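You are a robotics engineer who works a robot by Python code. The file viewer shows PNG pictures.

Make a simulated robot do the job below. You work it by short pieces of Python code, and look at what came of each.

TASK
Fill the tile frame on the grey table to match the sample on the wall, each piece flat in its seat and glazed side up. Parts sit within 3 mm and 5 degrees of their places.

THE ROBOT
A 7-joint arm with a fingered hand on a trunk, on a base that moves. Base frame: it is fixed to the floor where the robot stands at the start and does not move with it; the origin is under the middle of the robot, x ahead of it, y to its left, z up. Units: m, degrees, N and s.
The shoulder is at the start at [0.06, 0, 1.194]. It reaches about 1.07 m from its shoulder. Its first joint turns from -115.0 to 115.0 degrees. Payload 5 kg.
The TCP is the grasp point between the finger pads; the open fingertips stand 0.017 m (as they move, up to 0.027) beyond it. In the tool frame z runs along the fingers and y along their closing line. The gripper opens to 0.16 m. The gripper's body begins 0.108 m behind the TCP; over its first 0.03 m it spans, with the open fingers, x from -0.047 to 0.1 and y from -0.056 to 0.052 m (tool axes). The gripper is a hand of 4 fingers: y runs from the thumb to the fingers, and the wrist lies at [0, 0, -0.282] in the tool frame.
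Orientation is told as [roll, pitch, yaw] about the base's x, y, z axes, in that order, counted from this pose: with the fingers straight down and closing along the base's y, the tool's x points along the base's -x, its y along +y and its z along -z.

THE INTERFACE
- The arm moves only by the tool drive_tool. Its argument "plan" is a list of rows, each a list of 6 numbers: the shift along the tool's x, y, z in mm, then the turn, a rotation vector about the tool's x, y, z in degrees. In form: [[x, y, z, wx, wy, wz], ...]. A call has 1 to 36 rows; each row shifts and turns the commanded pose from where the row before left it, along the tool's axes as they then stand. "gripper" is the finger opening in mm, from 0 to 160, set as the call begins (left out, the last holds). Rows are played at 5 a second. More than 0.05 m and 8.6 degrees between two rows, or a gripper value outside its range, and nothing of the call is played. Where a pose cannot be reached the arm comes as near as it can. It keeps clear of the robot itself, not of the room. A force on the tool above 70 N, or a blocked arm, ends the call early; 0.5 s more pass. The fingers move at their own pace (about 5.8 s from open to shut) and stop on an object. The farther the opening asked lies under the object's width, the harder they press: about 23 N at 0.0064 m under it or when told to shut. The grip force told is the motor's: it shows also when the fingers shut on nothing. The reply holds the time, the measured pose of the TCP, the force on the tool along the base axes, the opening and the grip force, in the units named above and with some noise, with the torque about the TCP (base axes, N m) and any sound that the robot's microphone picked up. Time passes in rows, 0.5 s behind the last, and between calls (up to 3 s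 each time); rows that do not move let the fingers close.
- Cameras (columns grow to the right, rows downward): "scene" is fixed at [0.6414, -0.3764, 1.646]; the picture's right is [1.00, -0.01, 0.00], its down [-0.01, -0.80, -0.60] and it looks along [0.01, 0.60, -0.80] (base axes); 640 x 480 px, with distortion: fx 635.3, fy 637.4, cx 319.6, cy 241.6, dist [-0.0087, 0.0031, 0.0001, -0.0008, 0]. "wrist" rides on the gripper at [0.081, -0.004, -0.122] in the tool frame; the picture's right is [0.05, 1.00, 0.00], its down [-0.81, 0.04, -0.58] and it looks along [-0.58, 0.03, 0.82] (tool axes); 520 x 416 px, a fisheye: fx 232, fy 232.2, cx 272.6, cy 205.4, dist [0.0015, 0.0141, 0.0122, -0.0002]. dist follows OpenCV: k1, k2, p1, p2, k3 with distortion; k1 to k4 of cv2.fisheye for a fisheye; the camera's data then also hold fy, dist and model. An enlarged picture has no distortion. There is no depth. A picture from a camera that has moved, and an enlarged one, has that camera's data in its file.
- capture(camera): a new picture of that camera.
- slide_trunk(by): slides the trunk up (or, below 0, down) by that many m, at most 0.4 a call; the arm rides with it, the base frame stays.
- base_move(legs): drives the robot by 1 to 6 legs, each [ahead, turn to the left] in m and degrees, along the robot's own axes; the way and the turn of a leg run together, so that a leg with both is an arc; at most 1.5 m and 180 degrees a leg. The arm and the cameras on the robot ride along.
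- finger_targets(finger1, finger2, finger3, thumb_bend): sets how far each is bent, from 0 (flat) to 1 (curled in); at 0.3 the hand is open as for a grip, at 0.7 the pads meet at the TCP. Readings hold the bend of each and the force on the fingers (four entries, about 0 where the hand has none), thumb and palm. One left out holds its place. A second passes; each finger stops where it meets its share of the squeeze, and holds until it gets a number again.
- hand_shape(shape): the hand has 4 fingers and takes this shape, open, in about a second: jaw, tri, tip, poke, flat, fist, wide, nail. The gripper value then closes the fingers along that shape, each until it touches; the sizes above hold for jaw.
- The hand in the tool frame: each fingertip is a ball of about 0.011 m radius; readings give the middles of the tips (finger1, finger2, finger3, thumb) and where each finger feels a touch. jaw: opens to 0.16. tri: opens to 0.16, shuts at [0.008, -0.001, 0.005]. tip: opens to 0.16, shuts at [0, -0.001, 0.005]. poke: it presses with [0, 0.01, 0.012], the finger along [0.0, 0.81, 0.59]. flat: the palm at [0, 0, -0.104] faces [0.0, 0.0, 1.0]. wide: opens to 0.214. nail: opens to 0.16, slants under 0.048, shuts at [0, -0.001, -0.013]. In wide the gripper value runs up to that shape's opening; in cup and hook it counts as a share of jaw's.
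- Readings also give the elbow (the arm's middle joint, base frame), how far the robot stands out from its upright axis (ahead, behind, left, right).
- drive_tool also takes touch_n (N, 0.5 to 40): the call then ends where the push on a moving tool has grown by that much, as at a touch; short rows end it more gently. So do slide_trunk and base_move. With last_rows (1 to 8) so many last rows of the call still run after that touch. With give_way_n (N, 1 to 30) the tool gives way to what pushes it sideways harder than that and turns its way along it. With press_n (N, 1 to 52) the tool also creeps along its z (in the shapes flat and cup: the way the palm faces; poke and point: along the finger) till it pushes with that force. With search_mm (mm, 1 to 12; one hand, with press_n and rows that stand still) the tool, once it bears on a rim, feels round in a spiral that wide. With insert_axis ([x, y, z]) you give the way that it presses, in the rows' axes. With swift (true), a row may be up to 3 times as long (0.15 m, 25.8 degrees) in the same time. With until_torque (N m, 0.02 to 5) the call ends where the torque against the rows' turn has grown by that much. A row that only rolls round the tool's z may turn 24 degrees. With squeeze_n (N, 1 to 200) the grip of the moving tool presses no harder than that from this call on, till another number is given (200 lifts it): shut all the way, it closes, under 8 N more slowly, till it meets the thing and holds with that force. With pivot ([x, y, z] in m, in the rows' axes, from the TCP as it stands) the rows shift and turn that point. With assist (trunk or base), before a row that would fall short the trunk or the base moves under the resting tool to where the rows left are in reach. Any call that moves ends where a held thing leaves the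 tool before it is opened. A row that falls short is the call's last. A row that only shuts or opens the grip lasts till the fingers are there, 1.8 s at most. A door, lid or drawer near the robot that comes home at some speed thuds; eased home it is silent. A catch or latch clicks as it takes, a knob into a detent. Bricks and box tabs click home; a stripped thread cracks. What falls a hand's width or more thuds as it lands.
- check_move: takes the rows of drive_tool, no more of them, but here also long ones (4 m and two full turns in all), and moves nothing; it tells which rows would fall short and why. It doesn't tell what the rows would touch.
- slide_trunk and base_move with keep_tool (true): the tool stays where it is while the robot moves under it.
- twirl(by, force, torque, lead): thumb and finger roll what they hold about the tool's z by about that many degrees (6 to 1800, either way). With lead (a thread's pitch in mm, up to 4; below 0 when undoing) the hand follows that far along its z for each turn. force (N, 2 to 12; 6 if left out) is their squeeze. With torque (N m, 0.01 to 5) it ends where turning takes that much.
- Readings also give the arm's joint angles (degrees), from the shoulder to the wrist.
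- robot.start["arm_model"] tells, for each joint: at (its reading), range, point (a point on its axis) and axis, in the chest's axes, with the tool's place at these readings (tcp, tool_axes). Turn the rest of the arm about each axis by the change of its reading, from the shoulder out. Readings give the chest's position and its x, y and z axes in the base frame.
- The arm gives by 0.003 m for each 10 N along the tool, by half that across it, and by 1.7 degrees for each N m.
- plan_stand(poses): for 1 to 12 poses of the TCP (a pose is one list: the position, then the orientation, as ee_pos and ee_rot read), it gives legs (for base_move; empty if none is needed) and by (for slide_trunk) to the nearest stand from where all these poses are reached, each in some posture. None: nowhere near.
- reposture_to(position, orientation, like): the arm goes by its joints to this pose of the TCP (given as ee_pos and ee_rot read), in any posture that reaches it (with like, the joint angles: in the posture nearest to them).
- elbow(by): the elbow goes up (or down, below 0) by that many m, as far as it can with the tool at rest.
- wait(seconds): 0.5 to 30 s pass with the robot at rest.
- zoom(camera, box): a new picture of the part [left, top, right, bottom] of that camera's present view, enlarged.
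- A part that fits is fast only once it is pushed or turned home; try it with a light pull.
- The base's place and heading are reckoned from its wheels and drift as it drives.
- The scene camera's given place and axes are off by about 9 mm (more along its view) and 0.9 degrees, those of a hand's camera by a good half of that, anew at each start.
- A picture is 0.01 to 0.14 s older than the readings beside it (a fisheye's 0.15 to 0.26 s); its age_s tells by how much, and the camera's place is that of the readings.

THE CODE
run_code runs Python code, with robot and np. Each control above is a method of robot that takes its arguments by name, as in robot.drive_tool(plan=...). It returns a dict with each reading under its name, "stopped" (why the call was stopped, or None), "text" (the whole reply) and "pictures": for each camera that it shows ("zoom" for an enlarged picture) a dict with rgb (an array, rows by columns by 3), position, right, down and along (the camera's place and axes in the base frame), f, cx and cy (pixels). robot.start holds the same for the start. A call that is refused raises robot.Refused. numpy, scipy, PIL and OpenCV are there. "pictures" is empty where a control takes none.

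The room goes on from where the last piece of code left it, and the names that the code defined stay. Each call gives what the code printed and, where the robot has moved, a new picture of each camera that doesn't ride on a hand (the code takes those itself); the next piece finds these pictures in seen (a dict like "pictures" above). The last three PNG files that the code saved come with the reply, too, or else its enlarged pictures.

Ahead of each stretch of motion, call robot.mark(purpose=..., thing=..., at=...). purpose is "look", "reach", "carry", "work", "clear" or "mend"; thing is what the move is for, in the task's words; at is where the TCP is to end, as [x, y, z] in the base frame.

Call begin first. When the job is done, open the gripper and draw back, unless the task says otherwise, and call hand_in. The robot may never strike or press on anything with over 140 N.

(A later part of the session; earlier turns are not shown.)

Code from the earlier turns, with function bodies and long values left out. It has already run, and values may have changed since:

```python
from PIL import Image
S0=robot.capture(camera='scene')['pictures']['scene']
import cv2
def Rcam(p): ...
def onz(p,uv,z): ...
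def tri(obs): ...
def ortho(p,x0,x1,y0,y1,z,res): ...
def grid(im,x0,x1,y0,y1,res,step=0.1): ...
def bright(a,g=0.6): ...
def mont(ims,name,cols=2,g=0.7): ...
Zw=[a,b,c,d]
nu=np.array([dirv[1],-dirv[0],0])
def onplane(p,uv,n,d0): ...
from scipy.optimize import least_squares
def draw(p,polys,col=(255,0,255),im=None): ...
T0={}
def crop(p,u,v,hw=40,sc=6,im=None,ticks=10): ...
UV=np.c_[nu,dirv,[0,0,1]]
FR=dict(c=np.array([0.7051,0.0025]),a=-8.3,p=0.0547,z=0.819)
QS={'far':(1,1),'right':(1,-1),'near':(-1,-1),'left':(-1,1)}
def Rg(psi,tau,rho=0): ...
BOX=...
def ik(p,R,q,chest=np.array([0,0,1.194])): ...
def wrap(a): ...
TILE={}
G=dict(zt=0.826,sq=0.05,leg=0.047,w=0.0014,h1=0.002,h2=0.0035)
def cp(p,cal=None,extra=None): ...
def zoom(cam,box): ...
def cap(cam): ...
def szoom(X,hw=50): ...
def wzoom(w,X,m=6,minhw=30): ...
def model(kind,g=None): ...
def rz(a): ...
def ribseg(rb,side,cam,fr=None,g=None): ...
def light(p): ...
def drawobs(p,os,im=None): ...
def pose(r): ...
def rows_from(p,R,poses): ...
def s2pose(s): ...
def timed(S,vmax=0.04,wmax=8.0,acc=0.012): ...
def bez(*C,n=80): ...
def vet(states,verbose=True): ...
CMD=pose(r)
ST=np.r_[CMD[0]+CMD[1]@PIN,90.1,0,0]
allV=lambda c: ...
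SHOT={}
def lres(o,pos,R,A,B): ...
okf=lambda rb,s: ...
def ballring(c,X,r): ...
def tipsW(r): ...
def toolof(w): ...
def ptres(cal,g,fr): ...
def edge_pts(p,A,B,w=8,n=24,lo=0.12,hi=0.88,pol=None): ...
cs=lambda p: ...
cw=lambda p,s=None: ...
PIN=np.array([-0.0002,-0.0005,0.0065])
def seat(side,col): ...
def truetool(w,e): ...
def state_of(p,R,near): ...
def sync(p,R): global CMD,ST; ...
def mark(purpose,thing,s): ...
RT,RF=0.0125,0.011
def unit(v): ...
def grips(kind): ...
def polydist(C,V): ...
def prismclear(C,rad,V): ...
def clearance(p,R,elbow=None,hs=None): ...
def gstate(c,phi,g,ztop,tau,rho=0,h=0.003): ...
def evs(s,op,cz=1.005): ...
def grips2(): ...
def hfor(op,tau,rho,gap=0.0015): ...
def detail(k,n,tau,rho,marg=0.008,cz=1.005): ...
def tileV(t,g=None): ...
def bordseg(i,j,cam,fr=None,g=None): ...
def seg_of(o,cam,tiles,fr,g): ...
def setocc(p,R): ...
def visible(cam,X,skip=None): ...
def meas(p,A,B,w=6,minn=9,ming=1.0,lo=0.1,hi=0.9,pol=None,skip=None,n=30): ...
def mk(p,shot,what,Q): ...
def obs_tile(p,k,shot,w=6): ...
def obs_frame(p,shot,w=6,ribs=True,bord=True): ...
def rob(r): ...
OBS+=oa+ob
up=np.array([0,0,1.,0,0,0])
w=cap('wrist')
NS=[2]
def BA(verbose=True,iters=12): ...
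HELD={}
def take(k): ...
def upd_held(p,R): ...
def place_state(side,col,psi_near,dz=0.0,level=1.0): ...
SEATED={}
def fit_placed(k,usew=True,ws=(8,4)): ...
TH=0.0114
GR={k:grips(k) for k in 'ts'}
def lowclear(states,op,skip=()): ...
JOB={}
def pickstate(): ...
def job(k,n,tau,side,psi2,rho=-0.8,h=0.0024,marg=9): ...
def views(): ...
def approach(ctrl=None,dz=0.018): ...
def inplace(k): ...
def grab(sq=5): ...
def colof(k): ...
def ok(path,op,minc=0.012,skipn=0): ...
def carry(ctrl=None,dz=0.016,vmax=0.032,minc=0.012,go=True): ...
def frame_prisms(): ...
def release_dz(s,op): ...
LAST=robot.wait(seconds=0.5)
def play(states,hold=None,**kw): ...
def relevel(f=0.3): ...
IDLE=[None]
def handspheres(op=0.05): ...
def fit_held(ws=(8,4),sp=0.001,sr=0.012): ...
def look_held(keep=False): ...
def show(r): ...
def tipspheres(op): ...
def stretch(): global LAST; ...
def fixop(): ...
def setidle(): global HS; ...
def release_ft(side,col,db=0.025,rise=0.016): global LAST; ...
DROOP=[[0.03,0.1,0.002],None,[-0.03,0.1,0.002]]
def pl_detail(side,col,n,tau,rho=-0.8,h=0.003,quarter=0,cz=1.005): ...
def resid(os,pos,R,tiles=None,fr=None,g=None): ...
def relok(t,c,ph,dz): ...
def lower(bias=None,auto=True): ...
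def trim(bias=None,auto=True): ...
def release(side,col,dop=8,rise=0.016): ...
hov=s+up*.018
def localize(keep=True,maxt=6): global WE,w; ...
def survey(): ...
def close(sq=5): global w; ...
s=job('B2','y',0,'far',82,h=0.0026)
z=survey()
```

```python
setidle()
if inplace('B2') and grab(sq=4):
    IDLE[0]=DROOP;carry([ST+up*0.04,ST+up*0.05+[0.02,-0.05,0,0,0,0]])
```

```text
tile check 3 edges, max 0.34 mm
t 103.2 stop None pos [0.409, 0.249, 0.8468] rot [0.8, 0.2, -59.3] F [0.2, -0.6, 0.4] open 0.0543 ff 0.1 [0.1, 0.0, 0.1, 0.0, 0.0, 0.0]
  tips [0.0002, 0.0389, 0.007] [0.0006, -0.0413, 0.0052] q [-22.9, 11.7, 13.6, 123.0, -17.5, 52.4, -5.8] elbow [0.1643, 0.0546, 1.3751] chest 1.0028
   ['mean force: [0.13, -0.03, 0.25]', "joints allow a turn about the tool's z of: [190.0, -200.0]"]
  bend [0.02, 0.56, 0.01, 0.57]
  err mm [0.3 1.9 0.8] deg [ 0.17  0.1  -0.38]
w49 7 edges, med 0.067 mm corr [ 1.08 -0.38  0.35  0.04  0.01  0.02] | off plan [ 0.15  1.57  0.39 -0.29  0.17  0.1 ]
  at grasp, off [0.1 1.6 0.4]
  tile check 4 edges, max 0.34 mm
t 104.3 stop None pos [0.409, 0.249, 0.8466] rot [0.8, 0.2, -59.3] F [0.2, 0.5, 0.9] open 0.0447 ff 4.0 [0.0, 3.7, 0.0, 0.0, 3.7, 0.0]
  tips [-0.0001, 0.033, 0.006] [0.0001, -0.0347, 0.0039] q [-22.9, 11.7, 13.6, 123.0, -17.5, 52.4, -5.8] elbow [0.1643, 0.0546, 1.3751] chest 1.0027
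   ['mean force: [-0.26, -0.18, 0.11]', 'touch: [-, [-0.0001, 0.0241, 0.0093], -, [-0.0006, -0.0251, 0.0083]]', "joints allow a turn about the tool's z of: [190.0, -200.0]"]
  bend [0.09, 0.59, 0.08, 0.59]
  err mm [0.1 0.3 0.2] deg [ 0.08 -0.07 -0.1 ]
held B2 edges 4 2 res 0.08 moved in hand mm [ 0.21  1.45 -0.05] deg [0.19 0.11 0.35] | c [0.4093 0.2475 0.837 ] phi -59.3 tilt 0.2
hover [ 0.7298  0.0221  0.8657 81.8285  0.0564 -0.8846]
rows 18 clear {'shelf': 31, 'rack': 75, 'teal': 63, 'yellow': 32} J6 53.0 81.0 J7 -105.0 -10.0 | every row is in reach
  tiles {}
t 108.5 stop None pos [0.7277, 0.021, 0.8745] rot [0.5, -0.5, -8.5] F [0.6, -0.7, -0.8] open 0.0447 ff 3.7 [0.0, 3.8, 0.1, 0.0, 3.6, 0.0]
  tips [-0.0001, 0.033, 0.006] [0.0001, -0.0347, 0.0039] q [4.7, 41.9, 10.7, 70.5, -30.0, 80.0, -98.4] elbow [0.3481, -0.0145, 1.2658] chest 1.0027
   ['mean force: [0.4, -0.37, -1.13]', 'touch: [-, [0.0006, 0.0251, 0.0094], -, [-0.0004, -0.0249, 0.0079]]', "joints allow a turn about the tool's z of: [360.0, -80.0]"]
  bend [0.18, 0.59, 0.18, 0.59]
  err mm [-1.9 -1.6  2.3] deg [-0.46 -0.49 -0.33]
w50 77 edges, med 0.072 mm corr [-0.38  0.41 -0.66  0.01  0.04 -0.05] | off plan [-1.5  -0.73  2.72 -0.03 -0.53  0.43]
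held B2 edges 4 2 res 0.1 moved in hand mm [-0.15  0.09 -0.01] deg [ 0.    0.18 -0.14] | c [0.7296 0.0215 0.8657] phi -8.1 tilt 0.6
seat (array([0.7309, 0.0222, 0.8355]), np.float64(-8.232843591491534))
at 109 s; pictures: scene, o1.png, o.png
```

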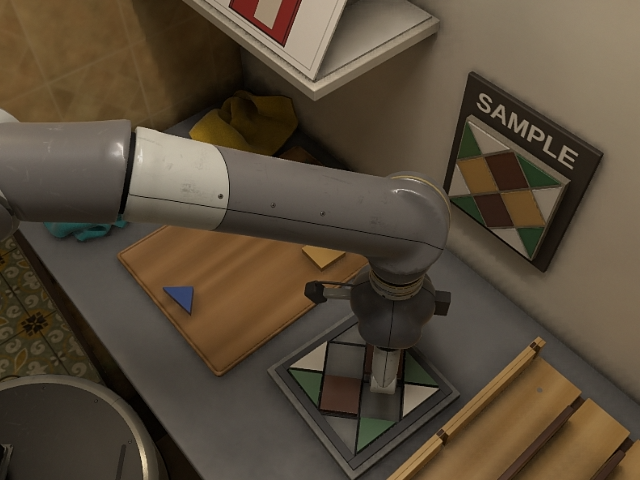

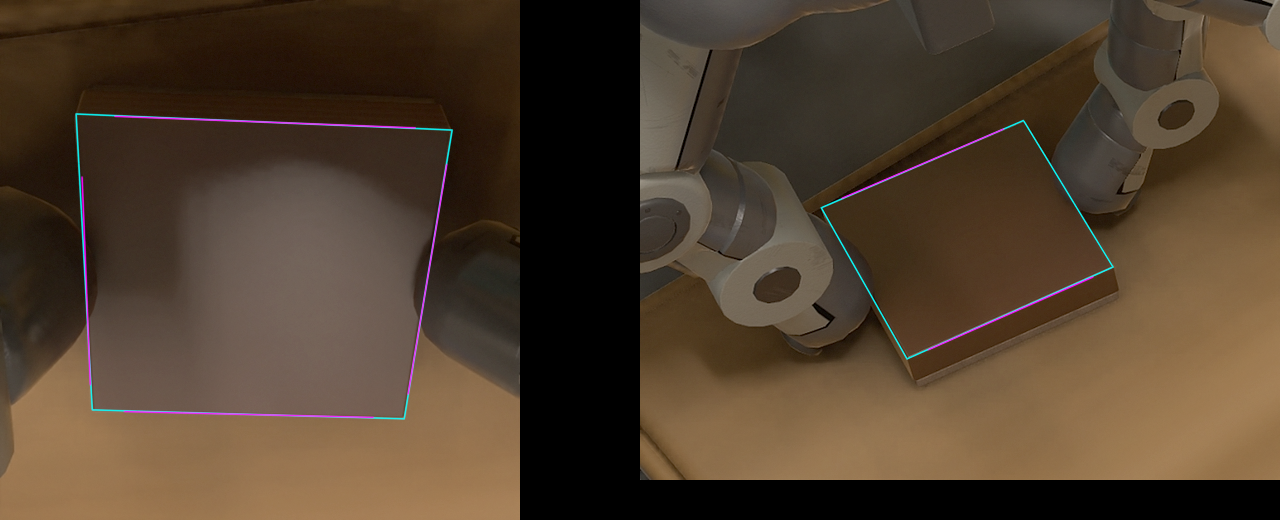

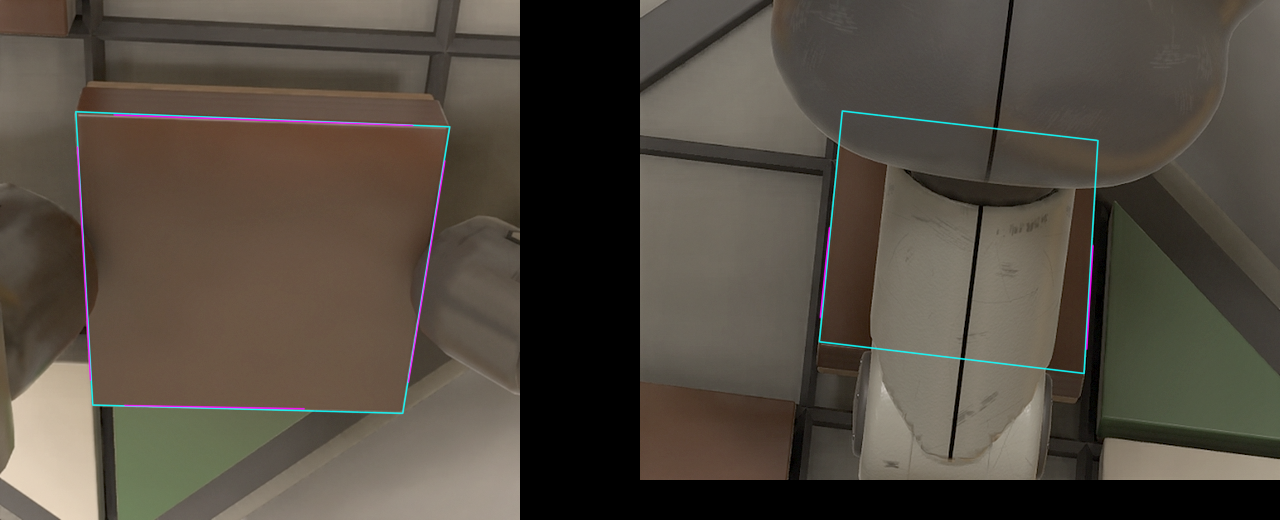

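```python
lower()
```

```text
release dz 0.0 mm
t 110.3 stop None pos [0.7287, 0.0218, 0.8568] rot [0.9, -0.1, -8.4] F [0.0, 1.3, 0.9] open 0.0444 ff 4.3 [0.1, 4.5, 0.0, 0.1, 3.6, 0.0]
  tips [-0.0001, 0.033, 0.006] [0.0001, -0.0347, 0.0039] q [4.9, 43.5, 10.8, 70.4, -29.4, 78.7, -98.1] elbow [0.3544, -0.0209, 1.2554] chest 1.0027
   ['mean force: [0.41, 0.98, 0.46]', 'touch: [-, [0.0006, 0.0254, 0.0084], -, [-0.0002, -0.0254, 0.0083]]', "joints allow a turn about the tool's z of: [360.0, -80.0]"]
  bend [0.18, 0.59, 0.18, 0.59]
  err mm [-0.7 -0.7  0.6] deg [ 0.02  0.02 -0.09]
w51 74 edges, med 0.075 mm corr [ 0.26  0.14  0.26 -0.05 -0.02 -0.04] | off plan [ 0.46 -0.71  1.04  0.09  0.16 -0.05]
held B2 edges 4 2 res 0.1 moved in hand mm [-0.16  0.19 -0.07] deg [ 0.1  -0.03 -0.24] | c [0.7315 0.0217 0.8481] phi -7.9 tilt 0.1
  from seat centre [ 0.64 -0.54  1.11] turn 0.34 toward edges [0.85 0.59]
t 112.5 stop None pos [0.7306, 0.02, 0.8733] rot [0.9, -0.1, -8.4] F [0.8, -0.3, 0.4] open 0.0515 ff 0.1 [0.0, 0.1, 0.0, 0.1, 0.0, 0.1]
  tips [0.0, 0.0372, 0.0075] [0.0001, -0.0391, 0.0038] q [4.8, 42.8, 10.8, 69.3, -30.0, 81.0, -99.1] elbow [0.3498, -0.0158, 1.2604] chest 1.0027
   ['mean force: [-0.44, -0.57, 0.05]', "joints allow a turn about the tool's z of: [360.0, -80.0]"]
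  bend [0.02, 0.57, 0.03, 0.57]
  err mm [ 0.7 -1.8  0.1] deg [-0.06 -0.13 -0.18]
w52 82 edges, med 0.070 mm corr [ 1.   -0.4  -0.24  0.05 -0.01  0.09] | off plan [ 0.55  0.01 -0.35 -0.01 -0.1   0.02]
seated B2 ('far', 'B') edges [2, 4] off mm [ 0.38 -0.59  0.77] turn 0.0 tilt 0.4
at 113 s; pictures: scene, o.png
```

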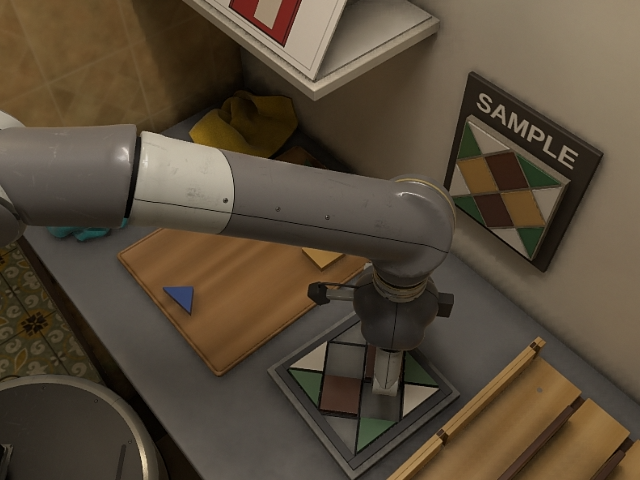

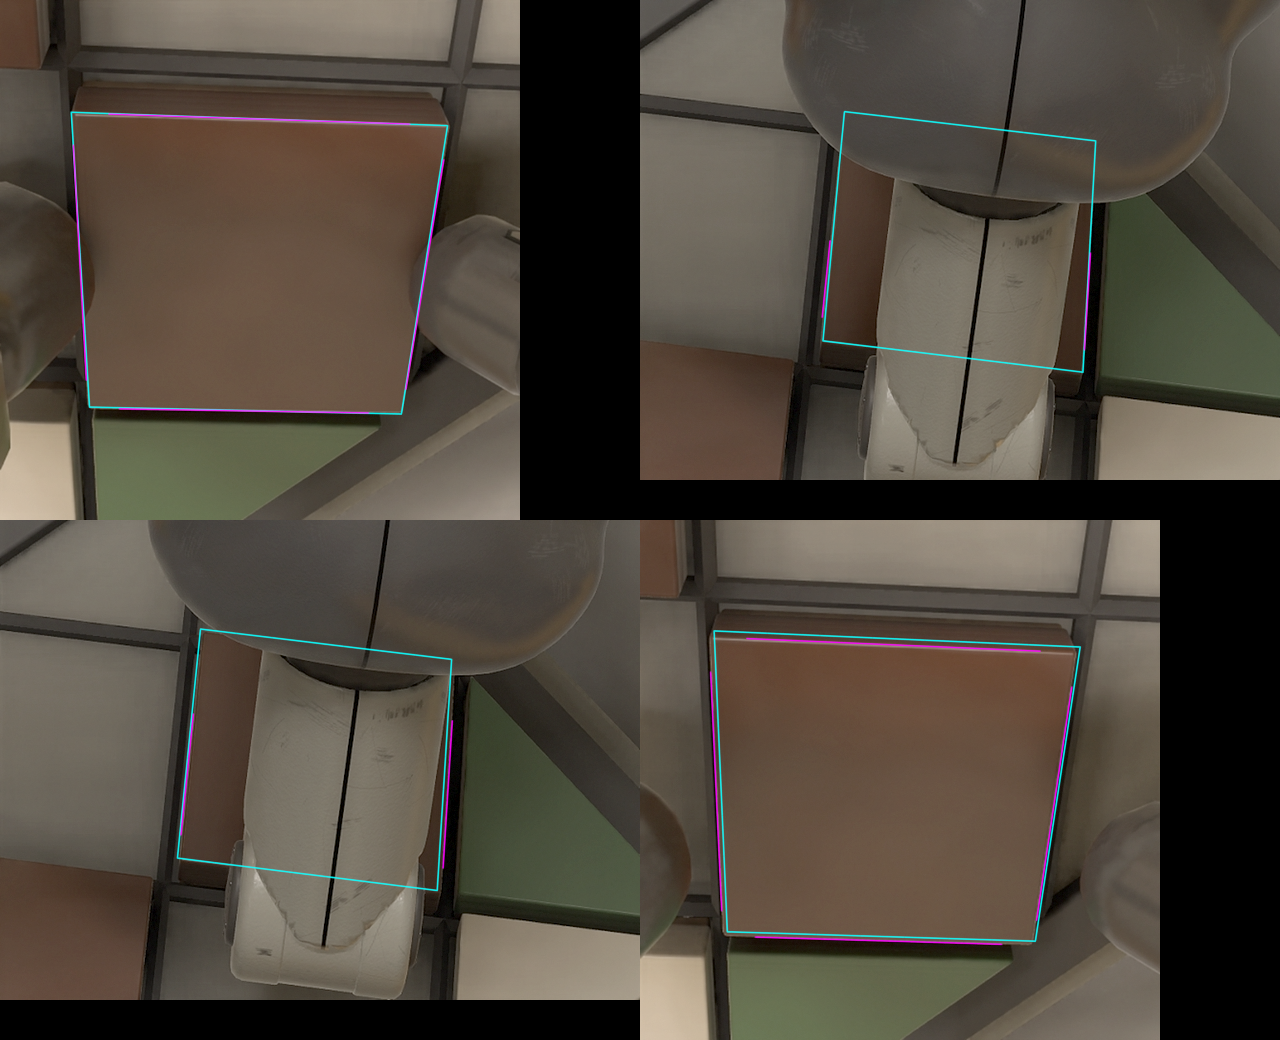

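```python
w=cap('wrist');c=cp(w,None,WE)
def uvz(a): return np.array(a)@UV.T
sm=uvz([[0.787,-0.3475,1.158],[0.787,-0.5328,1.161],[0.787,-0.5327,0.941],[0.787,-0.3472,0.938]])
wl=[uvz([[0.796,v,0.823],[0.796,v-.05,0.823]]) for v in np.arange(-.1,-.9,-.05)]
Image.fromarray(bright(draw(c,[sm]+wl))).resize((1040,832),Image.LANCZOS).save('w.png')
zq=wzoom(w,sm[2],minhw=45);zs1=zoom('scene',[490,215,570,275]);zs2=zoom('scene',[395,0,475,60]);zs3=zoom('scene',[275,55,355,115])
mont([zq,zs1,zs2,zs3],'o.png',g=0.6)
```

```text
at 113 s; pictures: w.png, o.png
```

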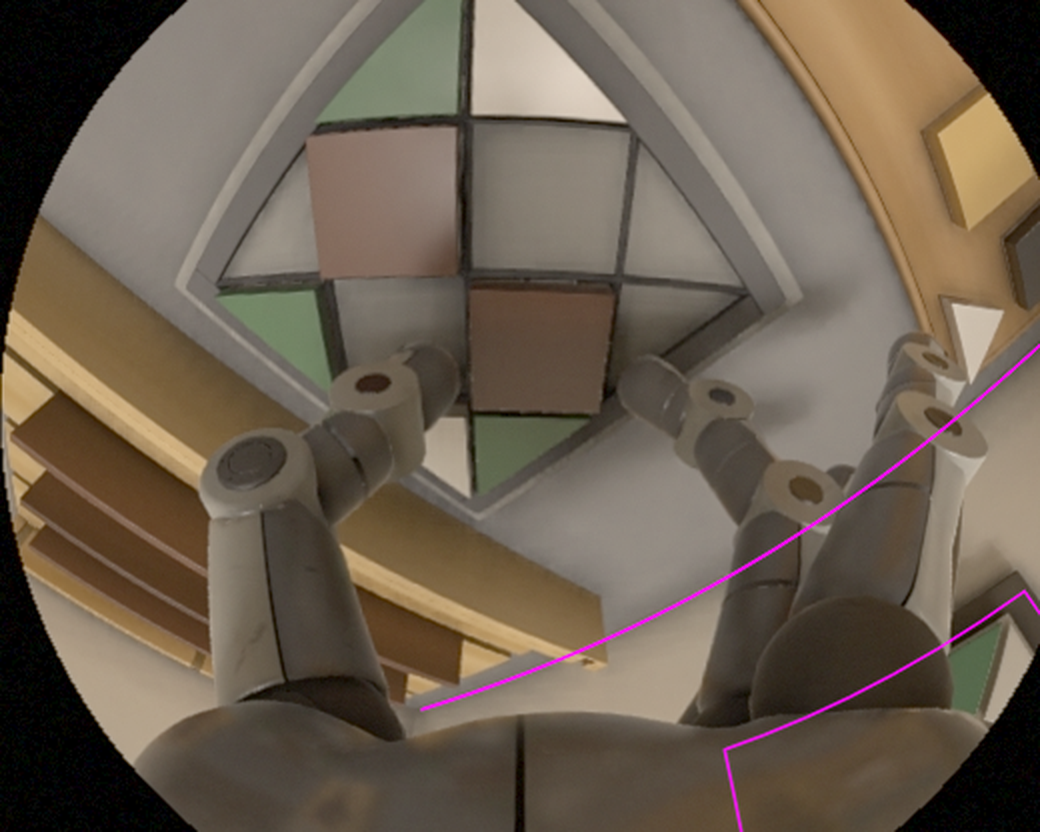

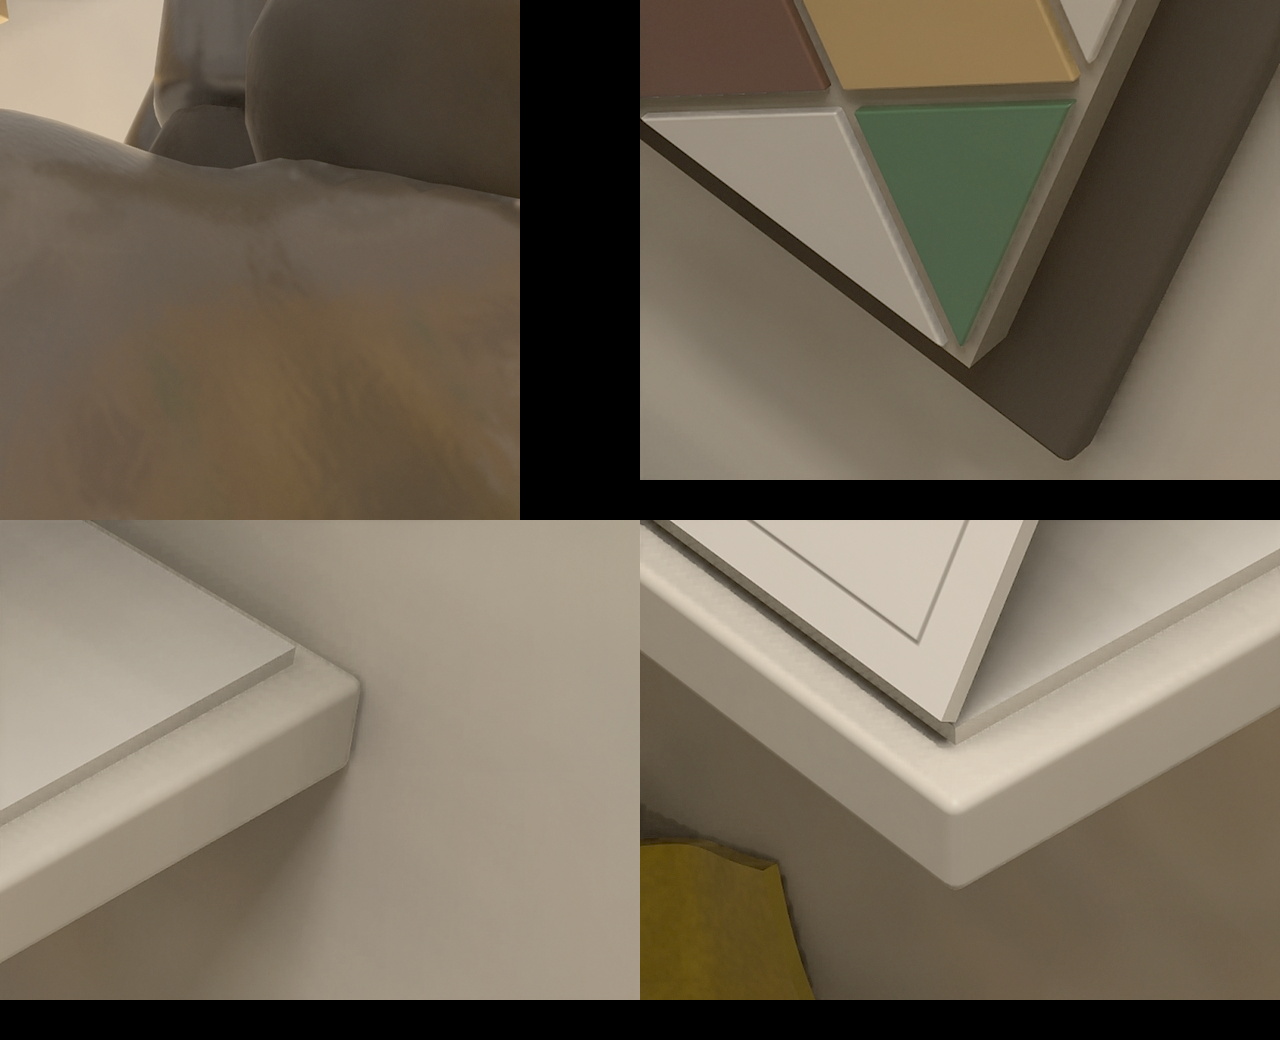

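```python
zq=zoom('wrist',[470,270,520,320]);zs0=zoom('scene',[425,170,485,215])
mont([zq,zs0,crop(w,500,295,hw=25,sc=10)],'o.png',g=0.6,cols=3)
X,e=tri([(c,(1018/2-.25,572/2-.25)),(cs(S0),(442,194))]);print(X@UV,e)
```

```text
[ 0.7979 -0.3422  0.9254] [np.float64(0.0003367701890338597), np.float64(0.00033847154353871986)]
at 113 s; pictures: o.png
```

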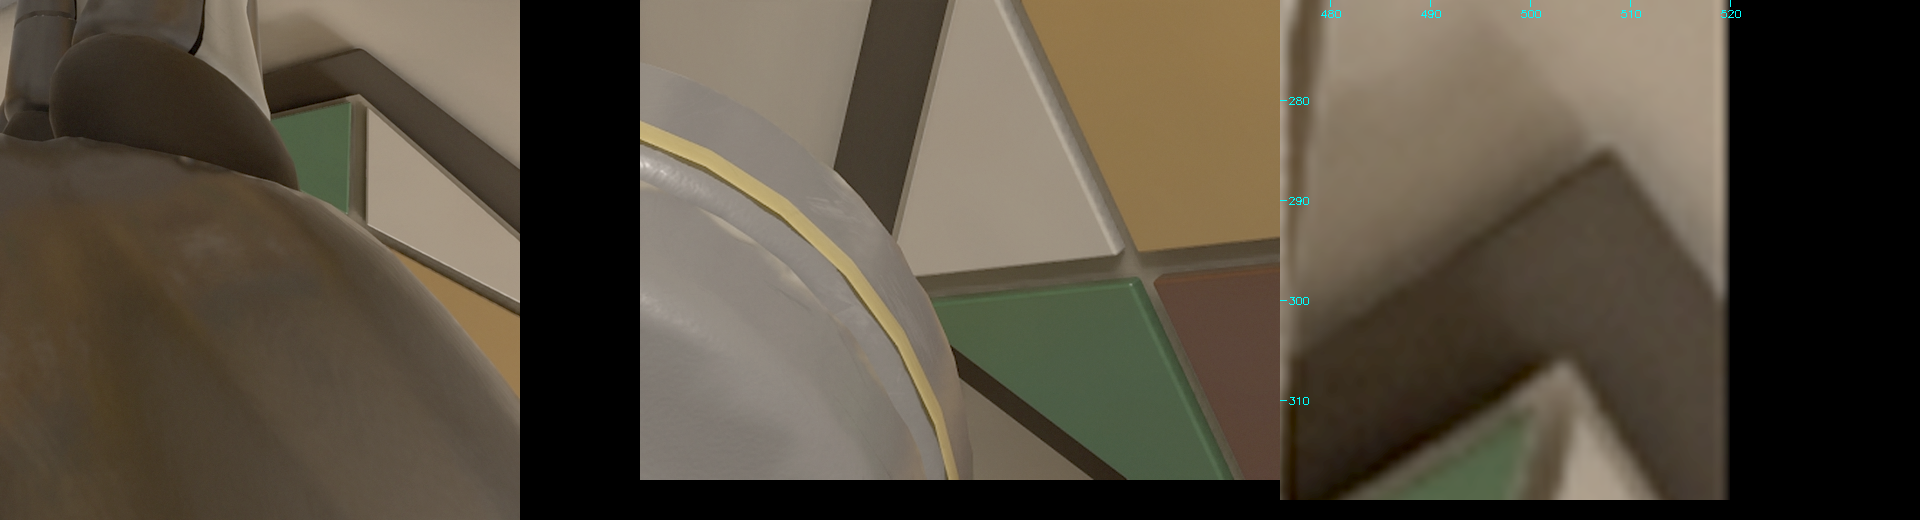

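```python
X,e=tri([(cp(zq,None,WE),(358,48)),(cs(Zw[1]),(967-640,27))]);print(X@UV,e)
a=onplane(cp(zs1),[(430,459)],nu,(X@UV)[0]);b=onz(cp(zs1),[(450,444)],a[0,2]);print(a@UV,b@UV)
uw=0.806
sh=onplane(cp(zs2),[(361,160),(349,243)],nu,uw);f=onz(cp(zs3),[(316,288)],sh[0,2]);print(sh@UV,f@UV,onplane(cp(zs3),[(317,370)],nu,(f@UV)[0,0])@UV)
```

```text
[ 0.7964 -0.3429  0.9245] [np.float64(0.00016212879120246055), np.float64(0.0001656762100023657)]
[[ 0.7964 -0.5314  0.9249]] [[ 0.8016 -0.5318  0.9249]]
[[ 0.806  -0.2788  1.1861]
 [ 0.806  -0.2792  1.1716]] [[ 0.6008 -0.2789  1.1861]] [[ 0.6008 -0.2789  1.1717]]
at 113 s; pictures: none, as the robot has not moved
```

```python
BOX.update({'wall':([0.802,-2,0],[1,2,3]),'shelf':([0.598,-0.282,1.171],[0.81,0.3,1.5]),'sample':([0.78,-0.533,0.924],[0.81,-0.342,1.152])})
def hfor(op,tau,rho,gap=0.0008):
    R=Rg(0,tau,rho);hs=tipspheres(op);z=((hs[:,:3]-PIN)@R.T)[:,2]-hs[:,3];return gap-TH-z.min()
def detail(k,n,tau,rho,marg=0.008,cz=1.003):
    IDLE[0]=[[.03,.123,-.013],None,[-.03,.123,-.013]]
    t=TILE[k];g=GR[t['kind']][n] if isinstance(n,str) else n;h=hfor(g['op']+marg,tau,rho);s=gstate(t['c'],t['phi'],g,G['zt'],tau,rho,h)
    p,R=s2pose(s);q,e,ob,cl,C,rad=evs(s,g['op']+marg,cz);q,el,e=ik(p,R,q,np.array([0,0,cz]));c=clearance(p,R,el,handspheres(g['op']+marg))
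    bl={j:(round(prismclear(C[:18],rad[:18],tileV(u))*1000,1),round(prismclear(C[18:],rad[18:],tileV(u))*1000,1)) for j,u in TILE.items() if j!=k and not u.get('gone')}
    print('%s %s psi %d tau %d rho %.1f: %s j%d,%d h %.1f hF %.1f hT %.1f '%(k,n if isinstance(n,str) else '',s[3],tau,rho,{a[:4]:round(b*1000) for a,b in c.items() if b<.06},q[5],q[6],h*1000,(C[0,2]-G['zt'])*1000,(C[9,2]-G['zt'])*1000)+' '.join('%s(%.1f,%.1f)'%(j,*v) for j,v in bl.items() if min(v)<5))
for cz in(1.003,0.90):
    print('--',cz)
    for tau in(20,24): detail('W3','v',tau,-1.5,cz=cz)
    for n in('a1r','a2','a2r','a1'):
        for tau in(27,31,35): detail('G4',n,tau if n in('a1r','a2') else -tau,-1.5,cz=cz)
    for tau in(20,24): detail('O2','x',tau,-1,cz=cz);detail('O1','xr',-tau,-1,cz=cz)
    for tau in(28,32,36): detail('W4','w2',tau,-2,cz=cz)
setidle()
```

```text
-- 1.003
W3 v psi 0 tau 20 rho -1.5: {'shel': 24, 'yell': 40} j49,-7 h 4.1 hF 5.0 hT 5.2 K(71.4,4.0)
W3 v psi 0 tau 24 rho -1.5: {'shel': 37, 'yell': 40} j48,-14 h 4.3 hF 5.2 hT 5.3 K(70.5,1.7)
G4 a1r psi -34 tau 27 rho -1.5: {'wall': 12, 'shel': 9, 'yell': 29} j33,35 h 4.6 hF 5.7 hT 5.3 K(23.8,0.2)
G4 a1r psi -34 tau 31 rho -1.5: {'wall': 15, 'shel': 25, 'yell': 29} j27,26 h 4.7 hF 5.8 hT 5.3 K(23.2,-2.2)
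G4 a1r psi -34 tau 35 rho -1.5: {'wall': 17, 'shel': 42, 'yell': 29} j24,12 h 4.7 hF 5.8 hT 5.3 K(22.5,-4.7)
G4 a2 psi -85 tau 27 rho -1.5: {'wall': 29, 'shel': -5, 'yell': 3} j41,137 h 4.6 hF 5.7 hT 5.3 O2(25.0,0.2)
G4 a2 psi -85 tau 31 rho -1.5: {'wall': 33, 'shel': 8, 'yell': 1} j37,147 h 4.7 hF 5.8 hT 5.3 O2(24.3,-2.2)
G4 a2 psi -85 tau 35 rho -1.5: {'wall': 33, 'shel': 23, 'yell': -2} j34,159 h 4.7 hF 5.8 hT 5.3 O2(23.5,-4.7)
G4 a2r psi 93 tau -27 rho -1.5: {'wall': -12, 'shel': -2, 'teal': 59, 'yell': -12} j37,-42 h 4.8 hF 5.7 hT 5.3 
G4 a2r psi 93 tau -31 rho -1.5: {'wall': -12, 'shel': 12, 'teal': 49, 'yell': -12} j33,-31 h 4.9 hF 5.8 hT 5.3 
G4 a2r psi 93 tau -35 rho -1.5: {'wall': -12, 'shel': 26, 'teal': 40, 'yell': -12} j31,-18 h 4.9 hF 5.8 hT 5.3 
G4 a1 psi 145 tau -27 rho -1.5: {'wall': 51, 'shel': 7, 'yell': -12} j36,-148 h 4.8 hF 5.7 hT 5.3 
G4 a1 psi 145 tau -31 rho -1.5: {'wall': 51, 'shel': 23, 'yell': -12} j31,-156 h 4.9 hF 5.8 hT 5.3 
G4 a1 psi 145 tau -35 rho -1.5: {'wall': 51, 'shel': 40, 'yell': -12} j27,-168 h 4.9 hF 5.8 hT 5.3 
O2 x psi -46 tau 20 rho -1.0: {'shel': 25} j35,52 h 4.0 hF 4.7 hT 5.1 O1(0.7,16.7)
O1 xr psi 128 tau -20 rho -1.0: {'shel': 33} j38,-134 h 4.1 hF 4.7 hT 5.1 W3(63.2,3.4) O2(-0.2,22.3)
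O2 x psi -46 tau 24 rho -1.0: {'shel': 43} j29,47 h 4.1 hF 4.9 hT 5.2 O1(0.7,15.1)
O1 xr psi 128 tau -24 rho -1.0: {'shel': 51} j32,-139 h 4.3 hF 4.9 hT 5.2 W3(62.7,1.4) O2(-0.1,21.5)
W4 w2 psi -72 tau 28 rho -2.0: {'wall': 35, 'shel': 8, 'samp': 41} j30,90 h 4.6 hF 5.6 hT 5.4 K(2.2,78.5)
W4 w2 psi -72 tau 32 rho -2.0: {'wall': 45, 'shel': 23, 'samp': 51} j22,95 h 4.6 hF 5.7 hT 5.4 K(1.9,74.1)
W4 w2 psi -72 tau 36 rho -2.0: {'wall': 49, 'shel': 39} j14,103 h 4.6 hF 5.7 hT 5.3 K(1.4,69.6)
-- 0.9
W3 v psi 0 tau 20 rho -1.5: {'shel': 24, 'yell': 40} j64,-3 h 4.1 hF 5.0 hT 5.2 K(71.4,4.0)
W3 v psi 0 tau 24 rho -1.5: {'shel': 37, 'yell': 40} j62,-8 h 4.3 hF 5.2 hT 5.3 K(70.5,1.7)
G4 a1r psi -34 tau 27 rho -1.5: {'wall': 12, 'shel': 17, 'yell': 29} j46,39 h 4.6 hF 5.7 hT 5.3 K(23.8,0.2)
G4 a1r psi -34 tau 31 rho -1.5: {'wall': 15, 'shel': 31, 'yell': 29} j40,35 h 4.7 hF 5.8 hT 5.3 K(23.2,-2.2)
G4 a1r psi -34 tau 35 rho -1.5: {'wall': 17, 'shel': 47, 'yell': 29} j35,29 h 4.7 hF 5.8 hT 5.3 K(22.5,-4.7)
G4 a2 psi -85 tau 27 rho -1.5: {'wall': 29, 'shel': 9, 'yell': 3} j54,126 h 4.6 hF 5.7 hT 5.3 O2(25.0,0.2)
G4 a2 psi -85 tau 31 rho -1.5: {'wall': 33, 'shel': 20, 'yell': 1} j49,133 h 4.7 hF 5.8 hT 5.3 O2(24.3,-2.2)
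G4 a2 psi -85 tau 35 rho -1.5: {'wall': 33, 'shel': 33, 'yell': -2} j45,141 h 4.7 hF 5.8 hT 5.3 O2(23.5,-4.7)
G4 a2r psi 93 tau -27 rho -1.5: {'wall': -12, 'shel': 10, 'teal': 59, 'yell': -12} j51,-53 h 4.8 hF 5.7 hT 5.3 
G4 a2r psi 93 tau -31 rho -1.5: {'wall': -12, 'shel': 22, 'teal': 49, 'yell': -12} j46,-45 h 4.9 hF 5.8 hT 5.3 
G4 a2r psi 93 tau -35 rho -1.5: {'wall': -12, 'shel': 36, 'teal': 40, 'yell': -12} j42,-36 h 4.9 hF 5.8 hT 5.3 
G4 a1 psi 145 tau -27 rho -1.5: {'wall': 51, 'shel': 17, 'yell': -12} j49,-142 h 4.8 hF 5.7 hT 5.3 
G4 a1 psi 145 tau -31 rho -1.5: {'wall': 51, 'shel': 30, 'yell': -12} j43,-146 h 4.9 hF 5.8 hT 5.3 
G4 a1 psi 145 tau -35 rho -1.5: {'wall': 51, 'shel': 46, 'yell': -12} j38,-152 h 4.9 hF 5.8 hT 5.3 
O2 x psi -46 tau 20 rho -1.0: {'shel': 25} j51,52 h 4.0 hF 4.7 hT 5.1 O1(0.7,16.7)
O1 xr psi 128 tau -20 rho -1.0: {'shel': 33} j53,-133 h 4.1 hF 4.7 hT 5.1 W3(63.2,3.4) O2(-0.2,22.3)
O2 x psi -46 tau 24 rho -1.0: {'shel': 43} j44,50 h 4.1 hF 4.9 hT 5.2 O1(0.7,15.1)
O1 xr psi 128 tau -24 rho -1.0: {'shel': 51} j47,-135 h 4.3 hF 4.9 hT 5.2 W3(62.7,1.4) O2(-0.1,21.5)
W4 w2 psi -72 tau 28 rho -2.0: {'wall': 35, 'shel': 17, 'samp': 41} j44,85 h 4.6 hF 5.6 hT 5.4 K(2.2,78.5)
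W4 w2 psi -72 tau 32 rho -2.0: {'wall': 45, 'shel': 31, 'samp': 51} j36,88 h 4.6 hF 5.7 hT 5.4 K(1.9,74.1)
W4 w2 psi -72 tau 36 rho -2.0: {'wall': 49, 'shel': 46} j28,93 h 4.6 hF 5.7 hT 5.3 K(1.4,69.6)
at 113 s; pictures: none, as the robot has not moved
```

```python
ims=[]
for k in('G4','W4'):
    c_=TILE[k]['c'];pp=cs(T0[k]['pic']);x0,y0=round(c_[0]-.06,2),round(c_[1]-.05,2)
    im=ortho(pp,x0,x0+.12,y0,y0+.12,0.8285,0.0002);im=grid(im,x0,x0+.12,y0,y0+.12,0.0002,0.02)
    V=tileV(TILE[k]);cv2.polylines(im,[np.c_[(V[:,0]-x0)/.0002,(y0+.12-V[:,1])/.0002].astype(np.int32)],True,(255,0,255),1);ims.append(im);print(k,x0,y0,V[:,:2].round(4).tolist())
mont(ims,'o.png',g=0.5)
```

```text
G4 0.57 0.34 [[0.6091, 0.3806], [0.654, 0.3683], [0.6214, 0.4255]]
W4 0.68 0.2 [[0.7247, 0.2668], [0.7207, 0.2204], [0.7711, 0.2628]]
at 113 s; pictures: o.png
```

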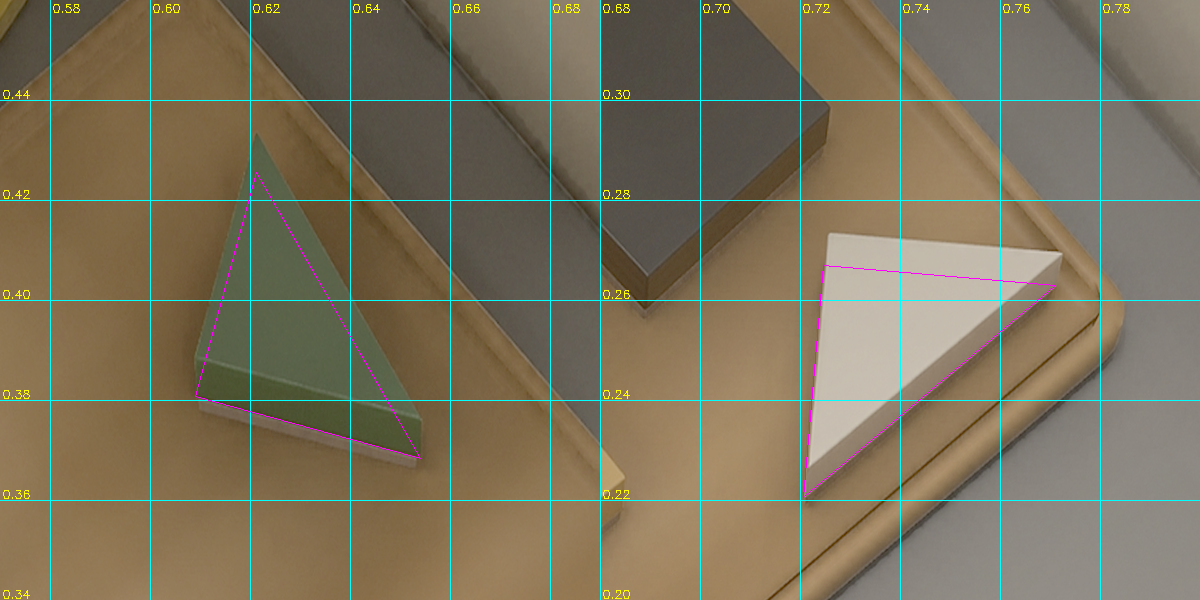

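```python
def strip(A,B,lo,hi,z):
    A=np.r_[A,z];B=np.r_[B,z];d=unit(B-A);n=np.array([-d[1],d[0],0]);A=A-d*.25;B=B+d*.25;return np.array([A+n*lo,B+n*lo,B+n*hi,A+n*hi])
RIM=[strip((0.6136,0.46),(0.69,0.37),-0.0036,0.0006,0.829),strip((0.714,0.2004),(0.7796,0.2566),-0.0036,0.0006,0.829)]
def tipspheres(op):
    d=(op-0.048)/2;hs=handspheres(op)
    return np.vstack([hs,[[x*a,y,0.0173,0.0015] for x in np.linspace(-1,1,7) for a,y in((.006,0.0335+d),(.007,-0.0412-d))]])
def acute(i,f,rev):
    V=model('t');j=3-i;e=unit(V[j]-V[0]);nB=-unit(V[i]-V[0]);B=V[0]+f*(V[j]-V[0]);a,na,b,nb=V[i],unit(V[i]-B),B,nB
    if rev: a,na,b,nb=b,nb,a,na
    ca=a+na*0.0115;cb=b+nb*0.0106;d=unit(cb-ca);return dict(P=(ca+d*RT+cb-d*RF)/2,off=np.degrees(np.arctan2(d[1],d[0])),op=np.linalg.norm(cb-ca)-RT-RF)
def hmin(k,g,tau,rho,marg,gap=0.0003):
    t=TILE[k]
    for h in np.arange(0.001,0.012,0.0001):
        p,R=s2pose(gstate(t['c'],t['phi'],g,G['zt'],tau,rho,h));m=9
        for op in np.linspace(g['op']-.004,g['op']+marg,4):
            hs=tipspheres(op);C=p+hs[:,:3]@R.T;m=min(m,(C[:,2]-hs[:,3]).min()-(G['zt']-TH),*[prismclear(C,hs[:,3],V) for V in RIM])
        if m>gap: return h
def detail(k,n,tau,rho,marg=0.006,cz=1.003,tag=''):
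    IDLE[0]=[[.03,.123,-.013],None,[-.03,.123,-.013]]
    t=TILE[k];g=GR[t['kind']][n] if isinstance(n,str) else n;h=hmin(k,g,tau,rho,marg);s=gstate(t['c'],t['phi'],g,G['zt'],tau,rho,h)
    p,R=s2pose(s);q,e,ob,cl,C,rad=evs(s,g['op']+marg,cz);q,el,e=ik(p,R,q,np.array([0,0,cz]));c=clearance(p,R,el,handspheres(g['op']+marg))
    bl={j:(round(prismclear(C[:18],rad[:18],tileV(u))*1000,1),round(prismclear(C[18:],rad[18:],tileV(u))*1000,1)) for j,u in TILE.items() if j!=k and not u.get('gone')}
    print('%s %s psi %d tau %d rho %.1f: %s j%d,%d h %.1f hF %.1f hT %.1f '%(k,n if isinstance(n,str) else tag,s[3],tau,rho,{a[:4]:round(b*1000) for a,b in c.items() if b<.06},q[5],q[6],h*1000,(C[0,2]-G['zt'])*1000,(C[9,2]-G['zt'])*1000)+' '.join('%s(%.1f,%.1f)'%(j,*v) for j,v in bl.items() if min(v)<5))
for cz in(0.92,):
    for f in(.34,.42,.48):
        for rho in(0,1.5): detail('G4',acute(2,f,False),32,rho,cz=cz,tag='a2 %.2f'%f)
    for f in(.26,.34,.42):
        for tau,rho in((34,0),(38,0),(38,-1.5)): detail('W4',acute(1,f,True),tau,rho,cz=cz,tag='a1r %.2f'%f)
    for rho in(0,-2,-4): detail('W4','w2',31,rho,cz=cz)
    for rho in(0,2): detail('W4','w1r',-27,rho,cz=cz)
    detail('W3','v',23,-.5,cz=cz,marg=.009);detail('O2','x',22,-.5,cz=cz);detail('O1','xr',-20,-.5,cz=cz)
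    for a in[('left','G',acute(2,.42,False),32),('far','W',acute(1,.34,True),36),('far','W','w2',31),('near','W','v',23)]: pl_detail(*a,cz=cz,rho=0,h=.0035)
setidle()
```

```text
G4 a2 0.34 psi -89 tau 32 rho 0.0: {'wall': 32, 'shel': 19, 'yell': 3} j47,141 h 6.1 hF 6.2 hT 7.8 O2(25.1,-4.7)
G4 a2 0.34 psi -89 tau 32 rho 1.5: {'wall': 32, 'shel': 21, 'yell': 4} j45,142 h 5.2 hF 4.3 hT 7.9 O2(23.4,-8.8)
G4 a2 0.42 psi -85 tau 32 rho 0.0: {'wall': 33, 'shel': 22, 'yell': 2} j44,138 h 5.3 hF 5.4 hT 7.0 O2(23.8,-5.5)
G4 a2 0.42 psi -85 tau 32 rho 1.5: {'wall': 33, 'shel': 24, 'yell': 3} j42,138 h 4.2 hF 3.3 hT 7.0 O2(21.9,-9.8)
G4 a2 0.48 psi -83 tau 32 rho 0.0: {'wall': 34, 'shel': 23, 'yell': 2} j42,135 h 4.8 hF 4.9 hT 6.5 O2(23.4,-6.0)
G4 a2 0.48 psi -83 tau 32 rho 1.5: {'wall': 34, 'shel': 25, 'yell': 3} j40,135 h 3.8 hF 2.9 hT 6.6 O2(21.6,-10.2)
W4 a1r 0.26 psi -107 tau 34 rho 0.0: {'wall': 40, 'shel': 23} j48,146 h 4.3 hF 4.4 hT 6.0 K(4.3,68.6)
W4 a1r 0.26 psi -107 tau 38 rho 0.0: {'wall': 42, 'shel': 35} j45,155 h 4.6 hF 4.7 hT 6.2 K(3.9,63.1)
W4 a1r 0.26 psi -107 tau 38 rho -1.5: {'wall': 41, 'shel': 33} j47,153 h 4.3 hF 5.4 hT 4.9 K(2.9,62.1)
W4 a1r 0.34 psi -110 tau 34 rho 0.0: {'wall': 35, 'shel': 20} j52,148 h 4.3 hF 4.4 hT 6.0 
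W4 a1r 0.34 psi -110 tau 38 rho 0.0: {'wall': 36, 'shel': 29} j49,156 h 6.8 hF 6.9 hT 8.4 
W4 a1r 0.34 psi -110 tau 38 rho -1.5: {'wall': 35, 'shel': 29} j51,155 h 4.3 hF 5.4 hT 4.9 
W4 a1r 0.42 psi -114 tau 34 rho 0.0: {'wall': 30, 'shel': 17} j55,151 h 4.4 hF 4.5 hT 6.1 
W4 a1r 0.42 psi -114 tau 38 rho 0.0: {'wall': 31, 'shel': 26} j53,158 h 6.9 hF 7.0 hT 8.5 
W4 a1r 0.42 psi -114 tau 38 rho -1.5: {'wall': 30, 'shel': 27} j55,157 h 4.3 hF 5.4 hT 4.9 
W4 w2 psi -72 tau 31 rho 0.0: {'wall': 44, 'shel': 26, 'samp': 46} j35,85 h 6.2 hF 6.3 hT 7.9 K(4.2,78.4)
W4 w2 psi -72 tau 31 rho -2.0: {'wall': 42, 'shel': 26, 'samp': 48} j35,89 h 5.4 hF 6.4 hT 6.2 K(3.1,75.9)
W4 w2 psi -72 tau 31 rho -4.0: {'wall': 40, 'shel': 24, 'samp': 51} j36,92 h 5.4 hF 7.3 hT 5.2 K(2.1,74.2)
W4 w1r psi 152 tau -27 rho 0.0: {'shel': 28, 'samp': 53} j61,-171 h 6.8 hF 6.7 hT 8.4 O2(47.6,-1.0)
W4 w1r psi 152 tau -27 rho 2.0: {'shel': 27, 'samp': 55} j58,-170 h 5.8 hF 4.8 hT 8.4 O2(46.0,-6.3) K(3.6,35.5)
W3 v psi 0 tau 23 rho -0.5: {'shel': 32, 'yell': 40} j61,-8 h 3.4 hF 3.8 hT 4.9 K(69.2,-0.7)
O2 x psi -46 tau 22 rho -0.5: {'shel': 34} j45,51 h 3.4 hF 3.8 hT 4.9 O1(1.1,14.8)
O1 xr psi 128 tau -20 rho -0.5: {'shel': 33} j50,-132 h 3.4 hF 3.7 hT 4.8 W3(63.4,1.7) O2(0.3,21.4)
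left G  psi 11 tau 32: rack 81 / rack 92 / rack 78  q4 68 q6 103 q7 -57 err 0.0000 dz 0.0075 (0.0075)
far W  psi -24 tau 36: rack 28 / rack 28 / rack 4  q4 81 q6 74 q7 -24 err 0.0000 dz None (0.0075)
far W w2 psi 13 tau 31: rack 67 / rack 74 / rack 62  q4 53 q6 111 q7 -59 err 0.0000 dz 0.00375 (0.00375)
near W v psi -143 tau 23: rack 55 / rack 57 / rack 62  q4 93 q6 63 q7 139 err 0.0001 dz 0.00625 (0.00625)
at 113 s; pictures: none, as the robot has not moved
```

```python
setidle()
s=job('W3','v',24,'near',-143,rho=-1.5,h=0.0038);hov=s+up*.016
approach([ST+up*0.02+[-0.04,0,0,-25,4,0],hov+up*0.025+[-0.07,-0.13,0,-8,6,0],hov+up*0.008+[-0.02,-0.03,0,0,2,0]],dz=0.016)
z=survey();mont(views()+[z],'o.png',cols=3)
Image.fromarray(bright(w['rgb'])).resize((1040,832),Image.LANCZOS).save('w.png')
```

```text
pick [ 0.5349  0.3298  0.8407  0.4012 24.     -1.5   ] op 40.6 clear {'W3': np.float64(3.9), 'K': np.float64(1.2)}
rows 17 clear {'wall': 63, 'shelf': 26, 'rack': 75, 'teal': 72, 'yellow': 36} J6 51.0 84.0 J7 -104.0 -13.0 | every row is in reach
  tiles {}
t 116.4 stop None pos [0.5367, 0.3277, 0.8616] rot [1.4, 24.4, -89.0] F [0.2, -1.0, 0.6] open 0.0406 ff 0.2 [0.1, 0.1, 0.0, 0.0, 0.1, 0.1]
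  tips [0.0006, 0.0313, 0.0066] [0.0003, -0.0331, 0.004] q [-16.0, 23.9, 9.8, 106.6, 14.6, 48.4, -8.0] elbow [0.2402, 0.0574, 1.3433] chest 1.0028
   ['mean force: [0.0, -0.04, -0.19]', "joints allow a turn about the tool's z of: [260.0, -220.0]"]
  bend [0.02, 0.6, 0.02, 0.6]
  err mm [ 1.4  0.4 -1.2] deg [0.4  0.23 0.03]
w53 6 edges, med 0.071 mm corr [ 1.08  0.67  0.45 -0.02  0.04 -0.02] | off plan [2.74 0.12 0.04 0.05 0.43 0.15]
frame 23 edges, max 0.07 mm
seated B1 ('near', 'B') edges [4] off mm [-0.31  0.13 -0.32] turn -0.3 tilt 0.3
seated W1 ('right', 'W') edges [3] off mm [ 0.79  0.18 -0.01] turn -0.0 tilt 0.1
seated G1 ('far', 'G') edges [3] off mm [-0.14  0.04 -0.17] turn -0.1 tilt 0.7
seated G2 ('right', 'G') edges [3] off mm [ 0.46  0.58 -0.19] turn -0.3 tilt 0.7
seated W2 ('left', 'W') edges [3] off mm [ 0.47  0.13 -0.03] turn 0.1 tilt 0.1
seated G3 ('near', 'G') edges [3] off mm [ 0.01  0.36 -0.19] turn -0.8 tilt 0.8
seated B2 ('far', 'B') edges [4] off mm [ 0.83 -0.51 -0.14] turn 0.0 tilt 0.1
at 116 s; pictures: scene, o.png, w.png
```

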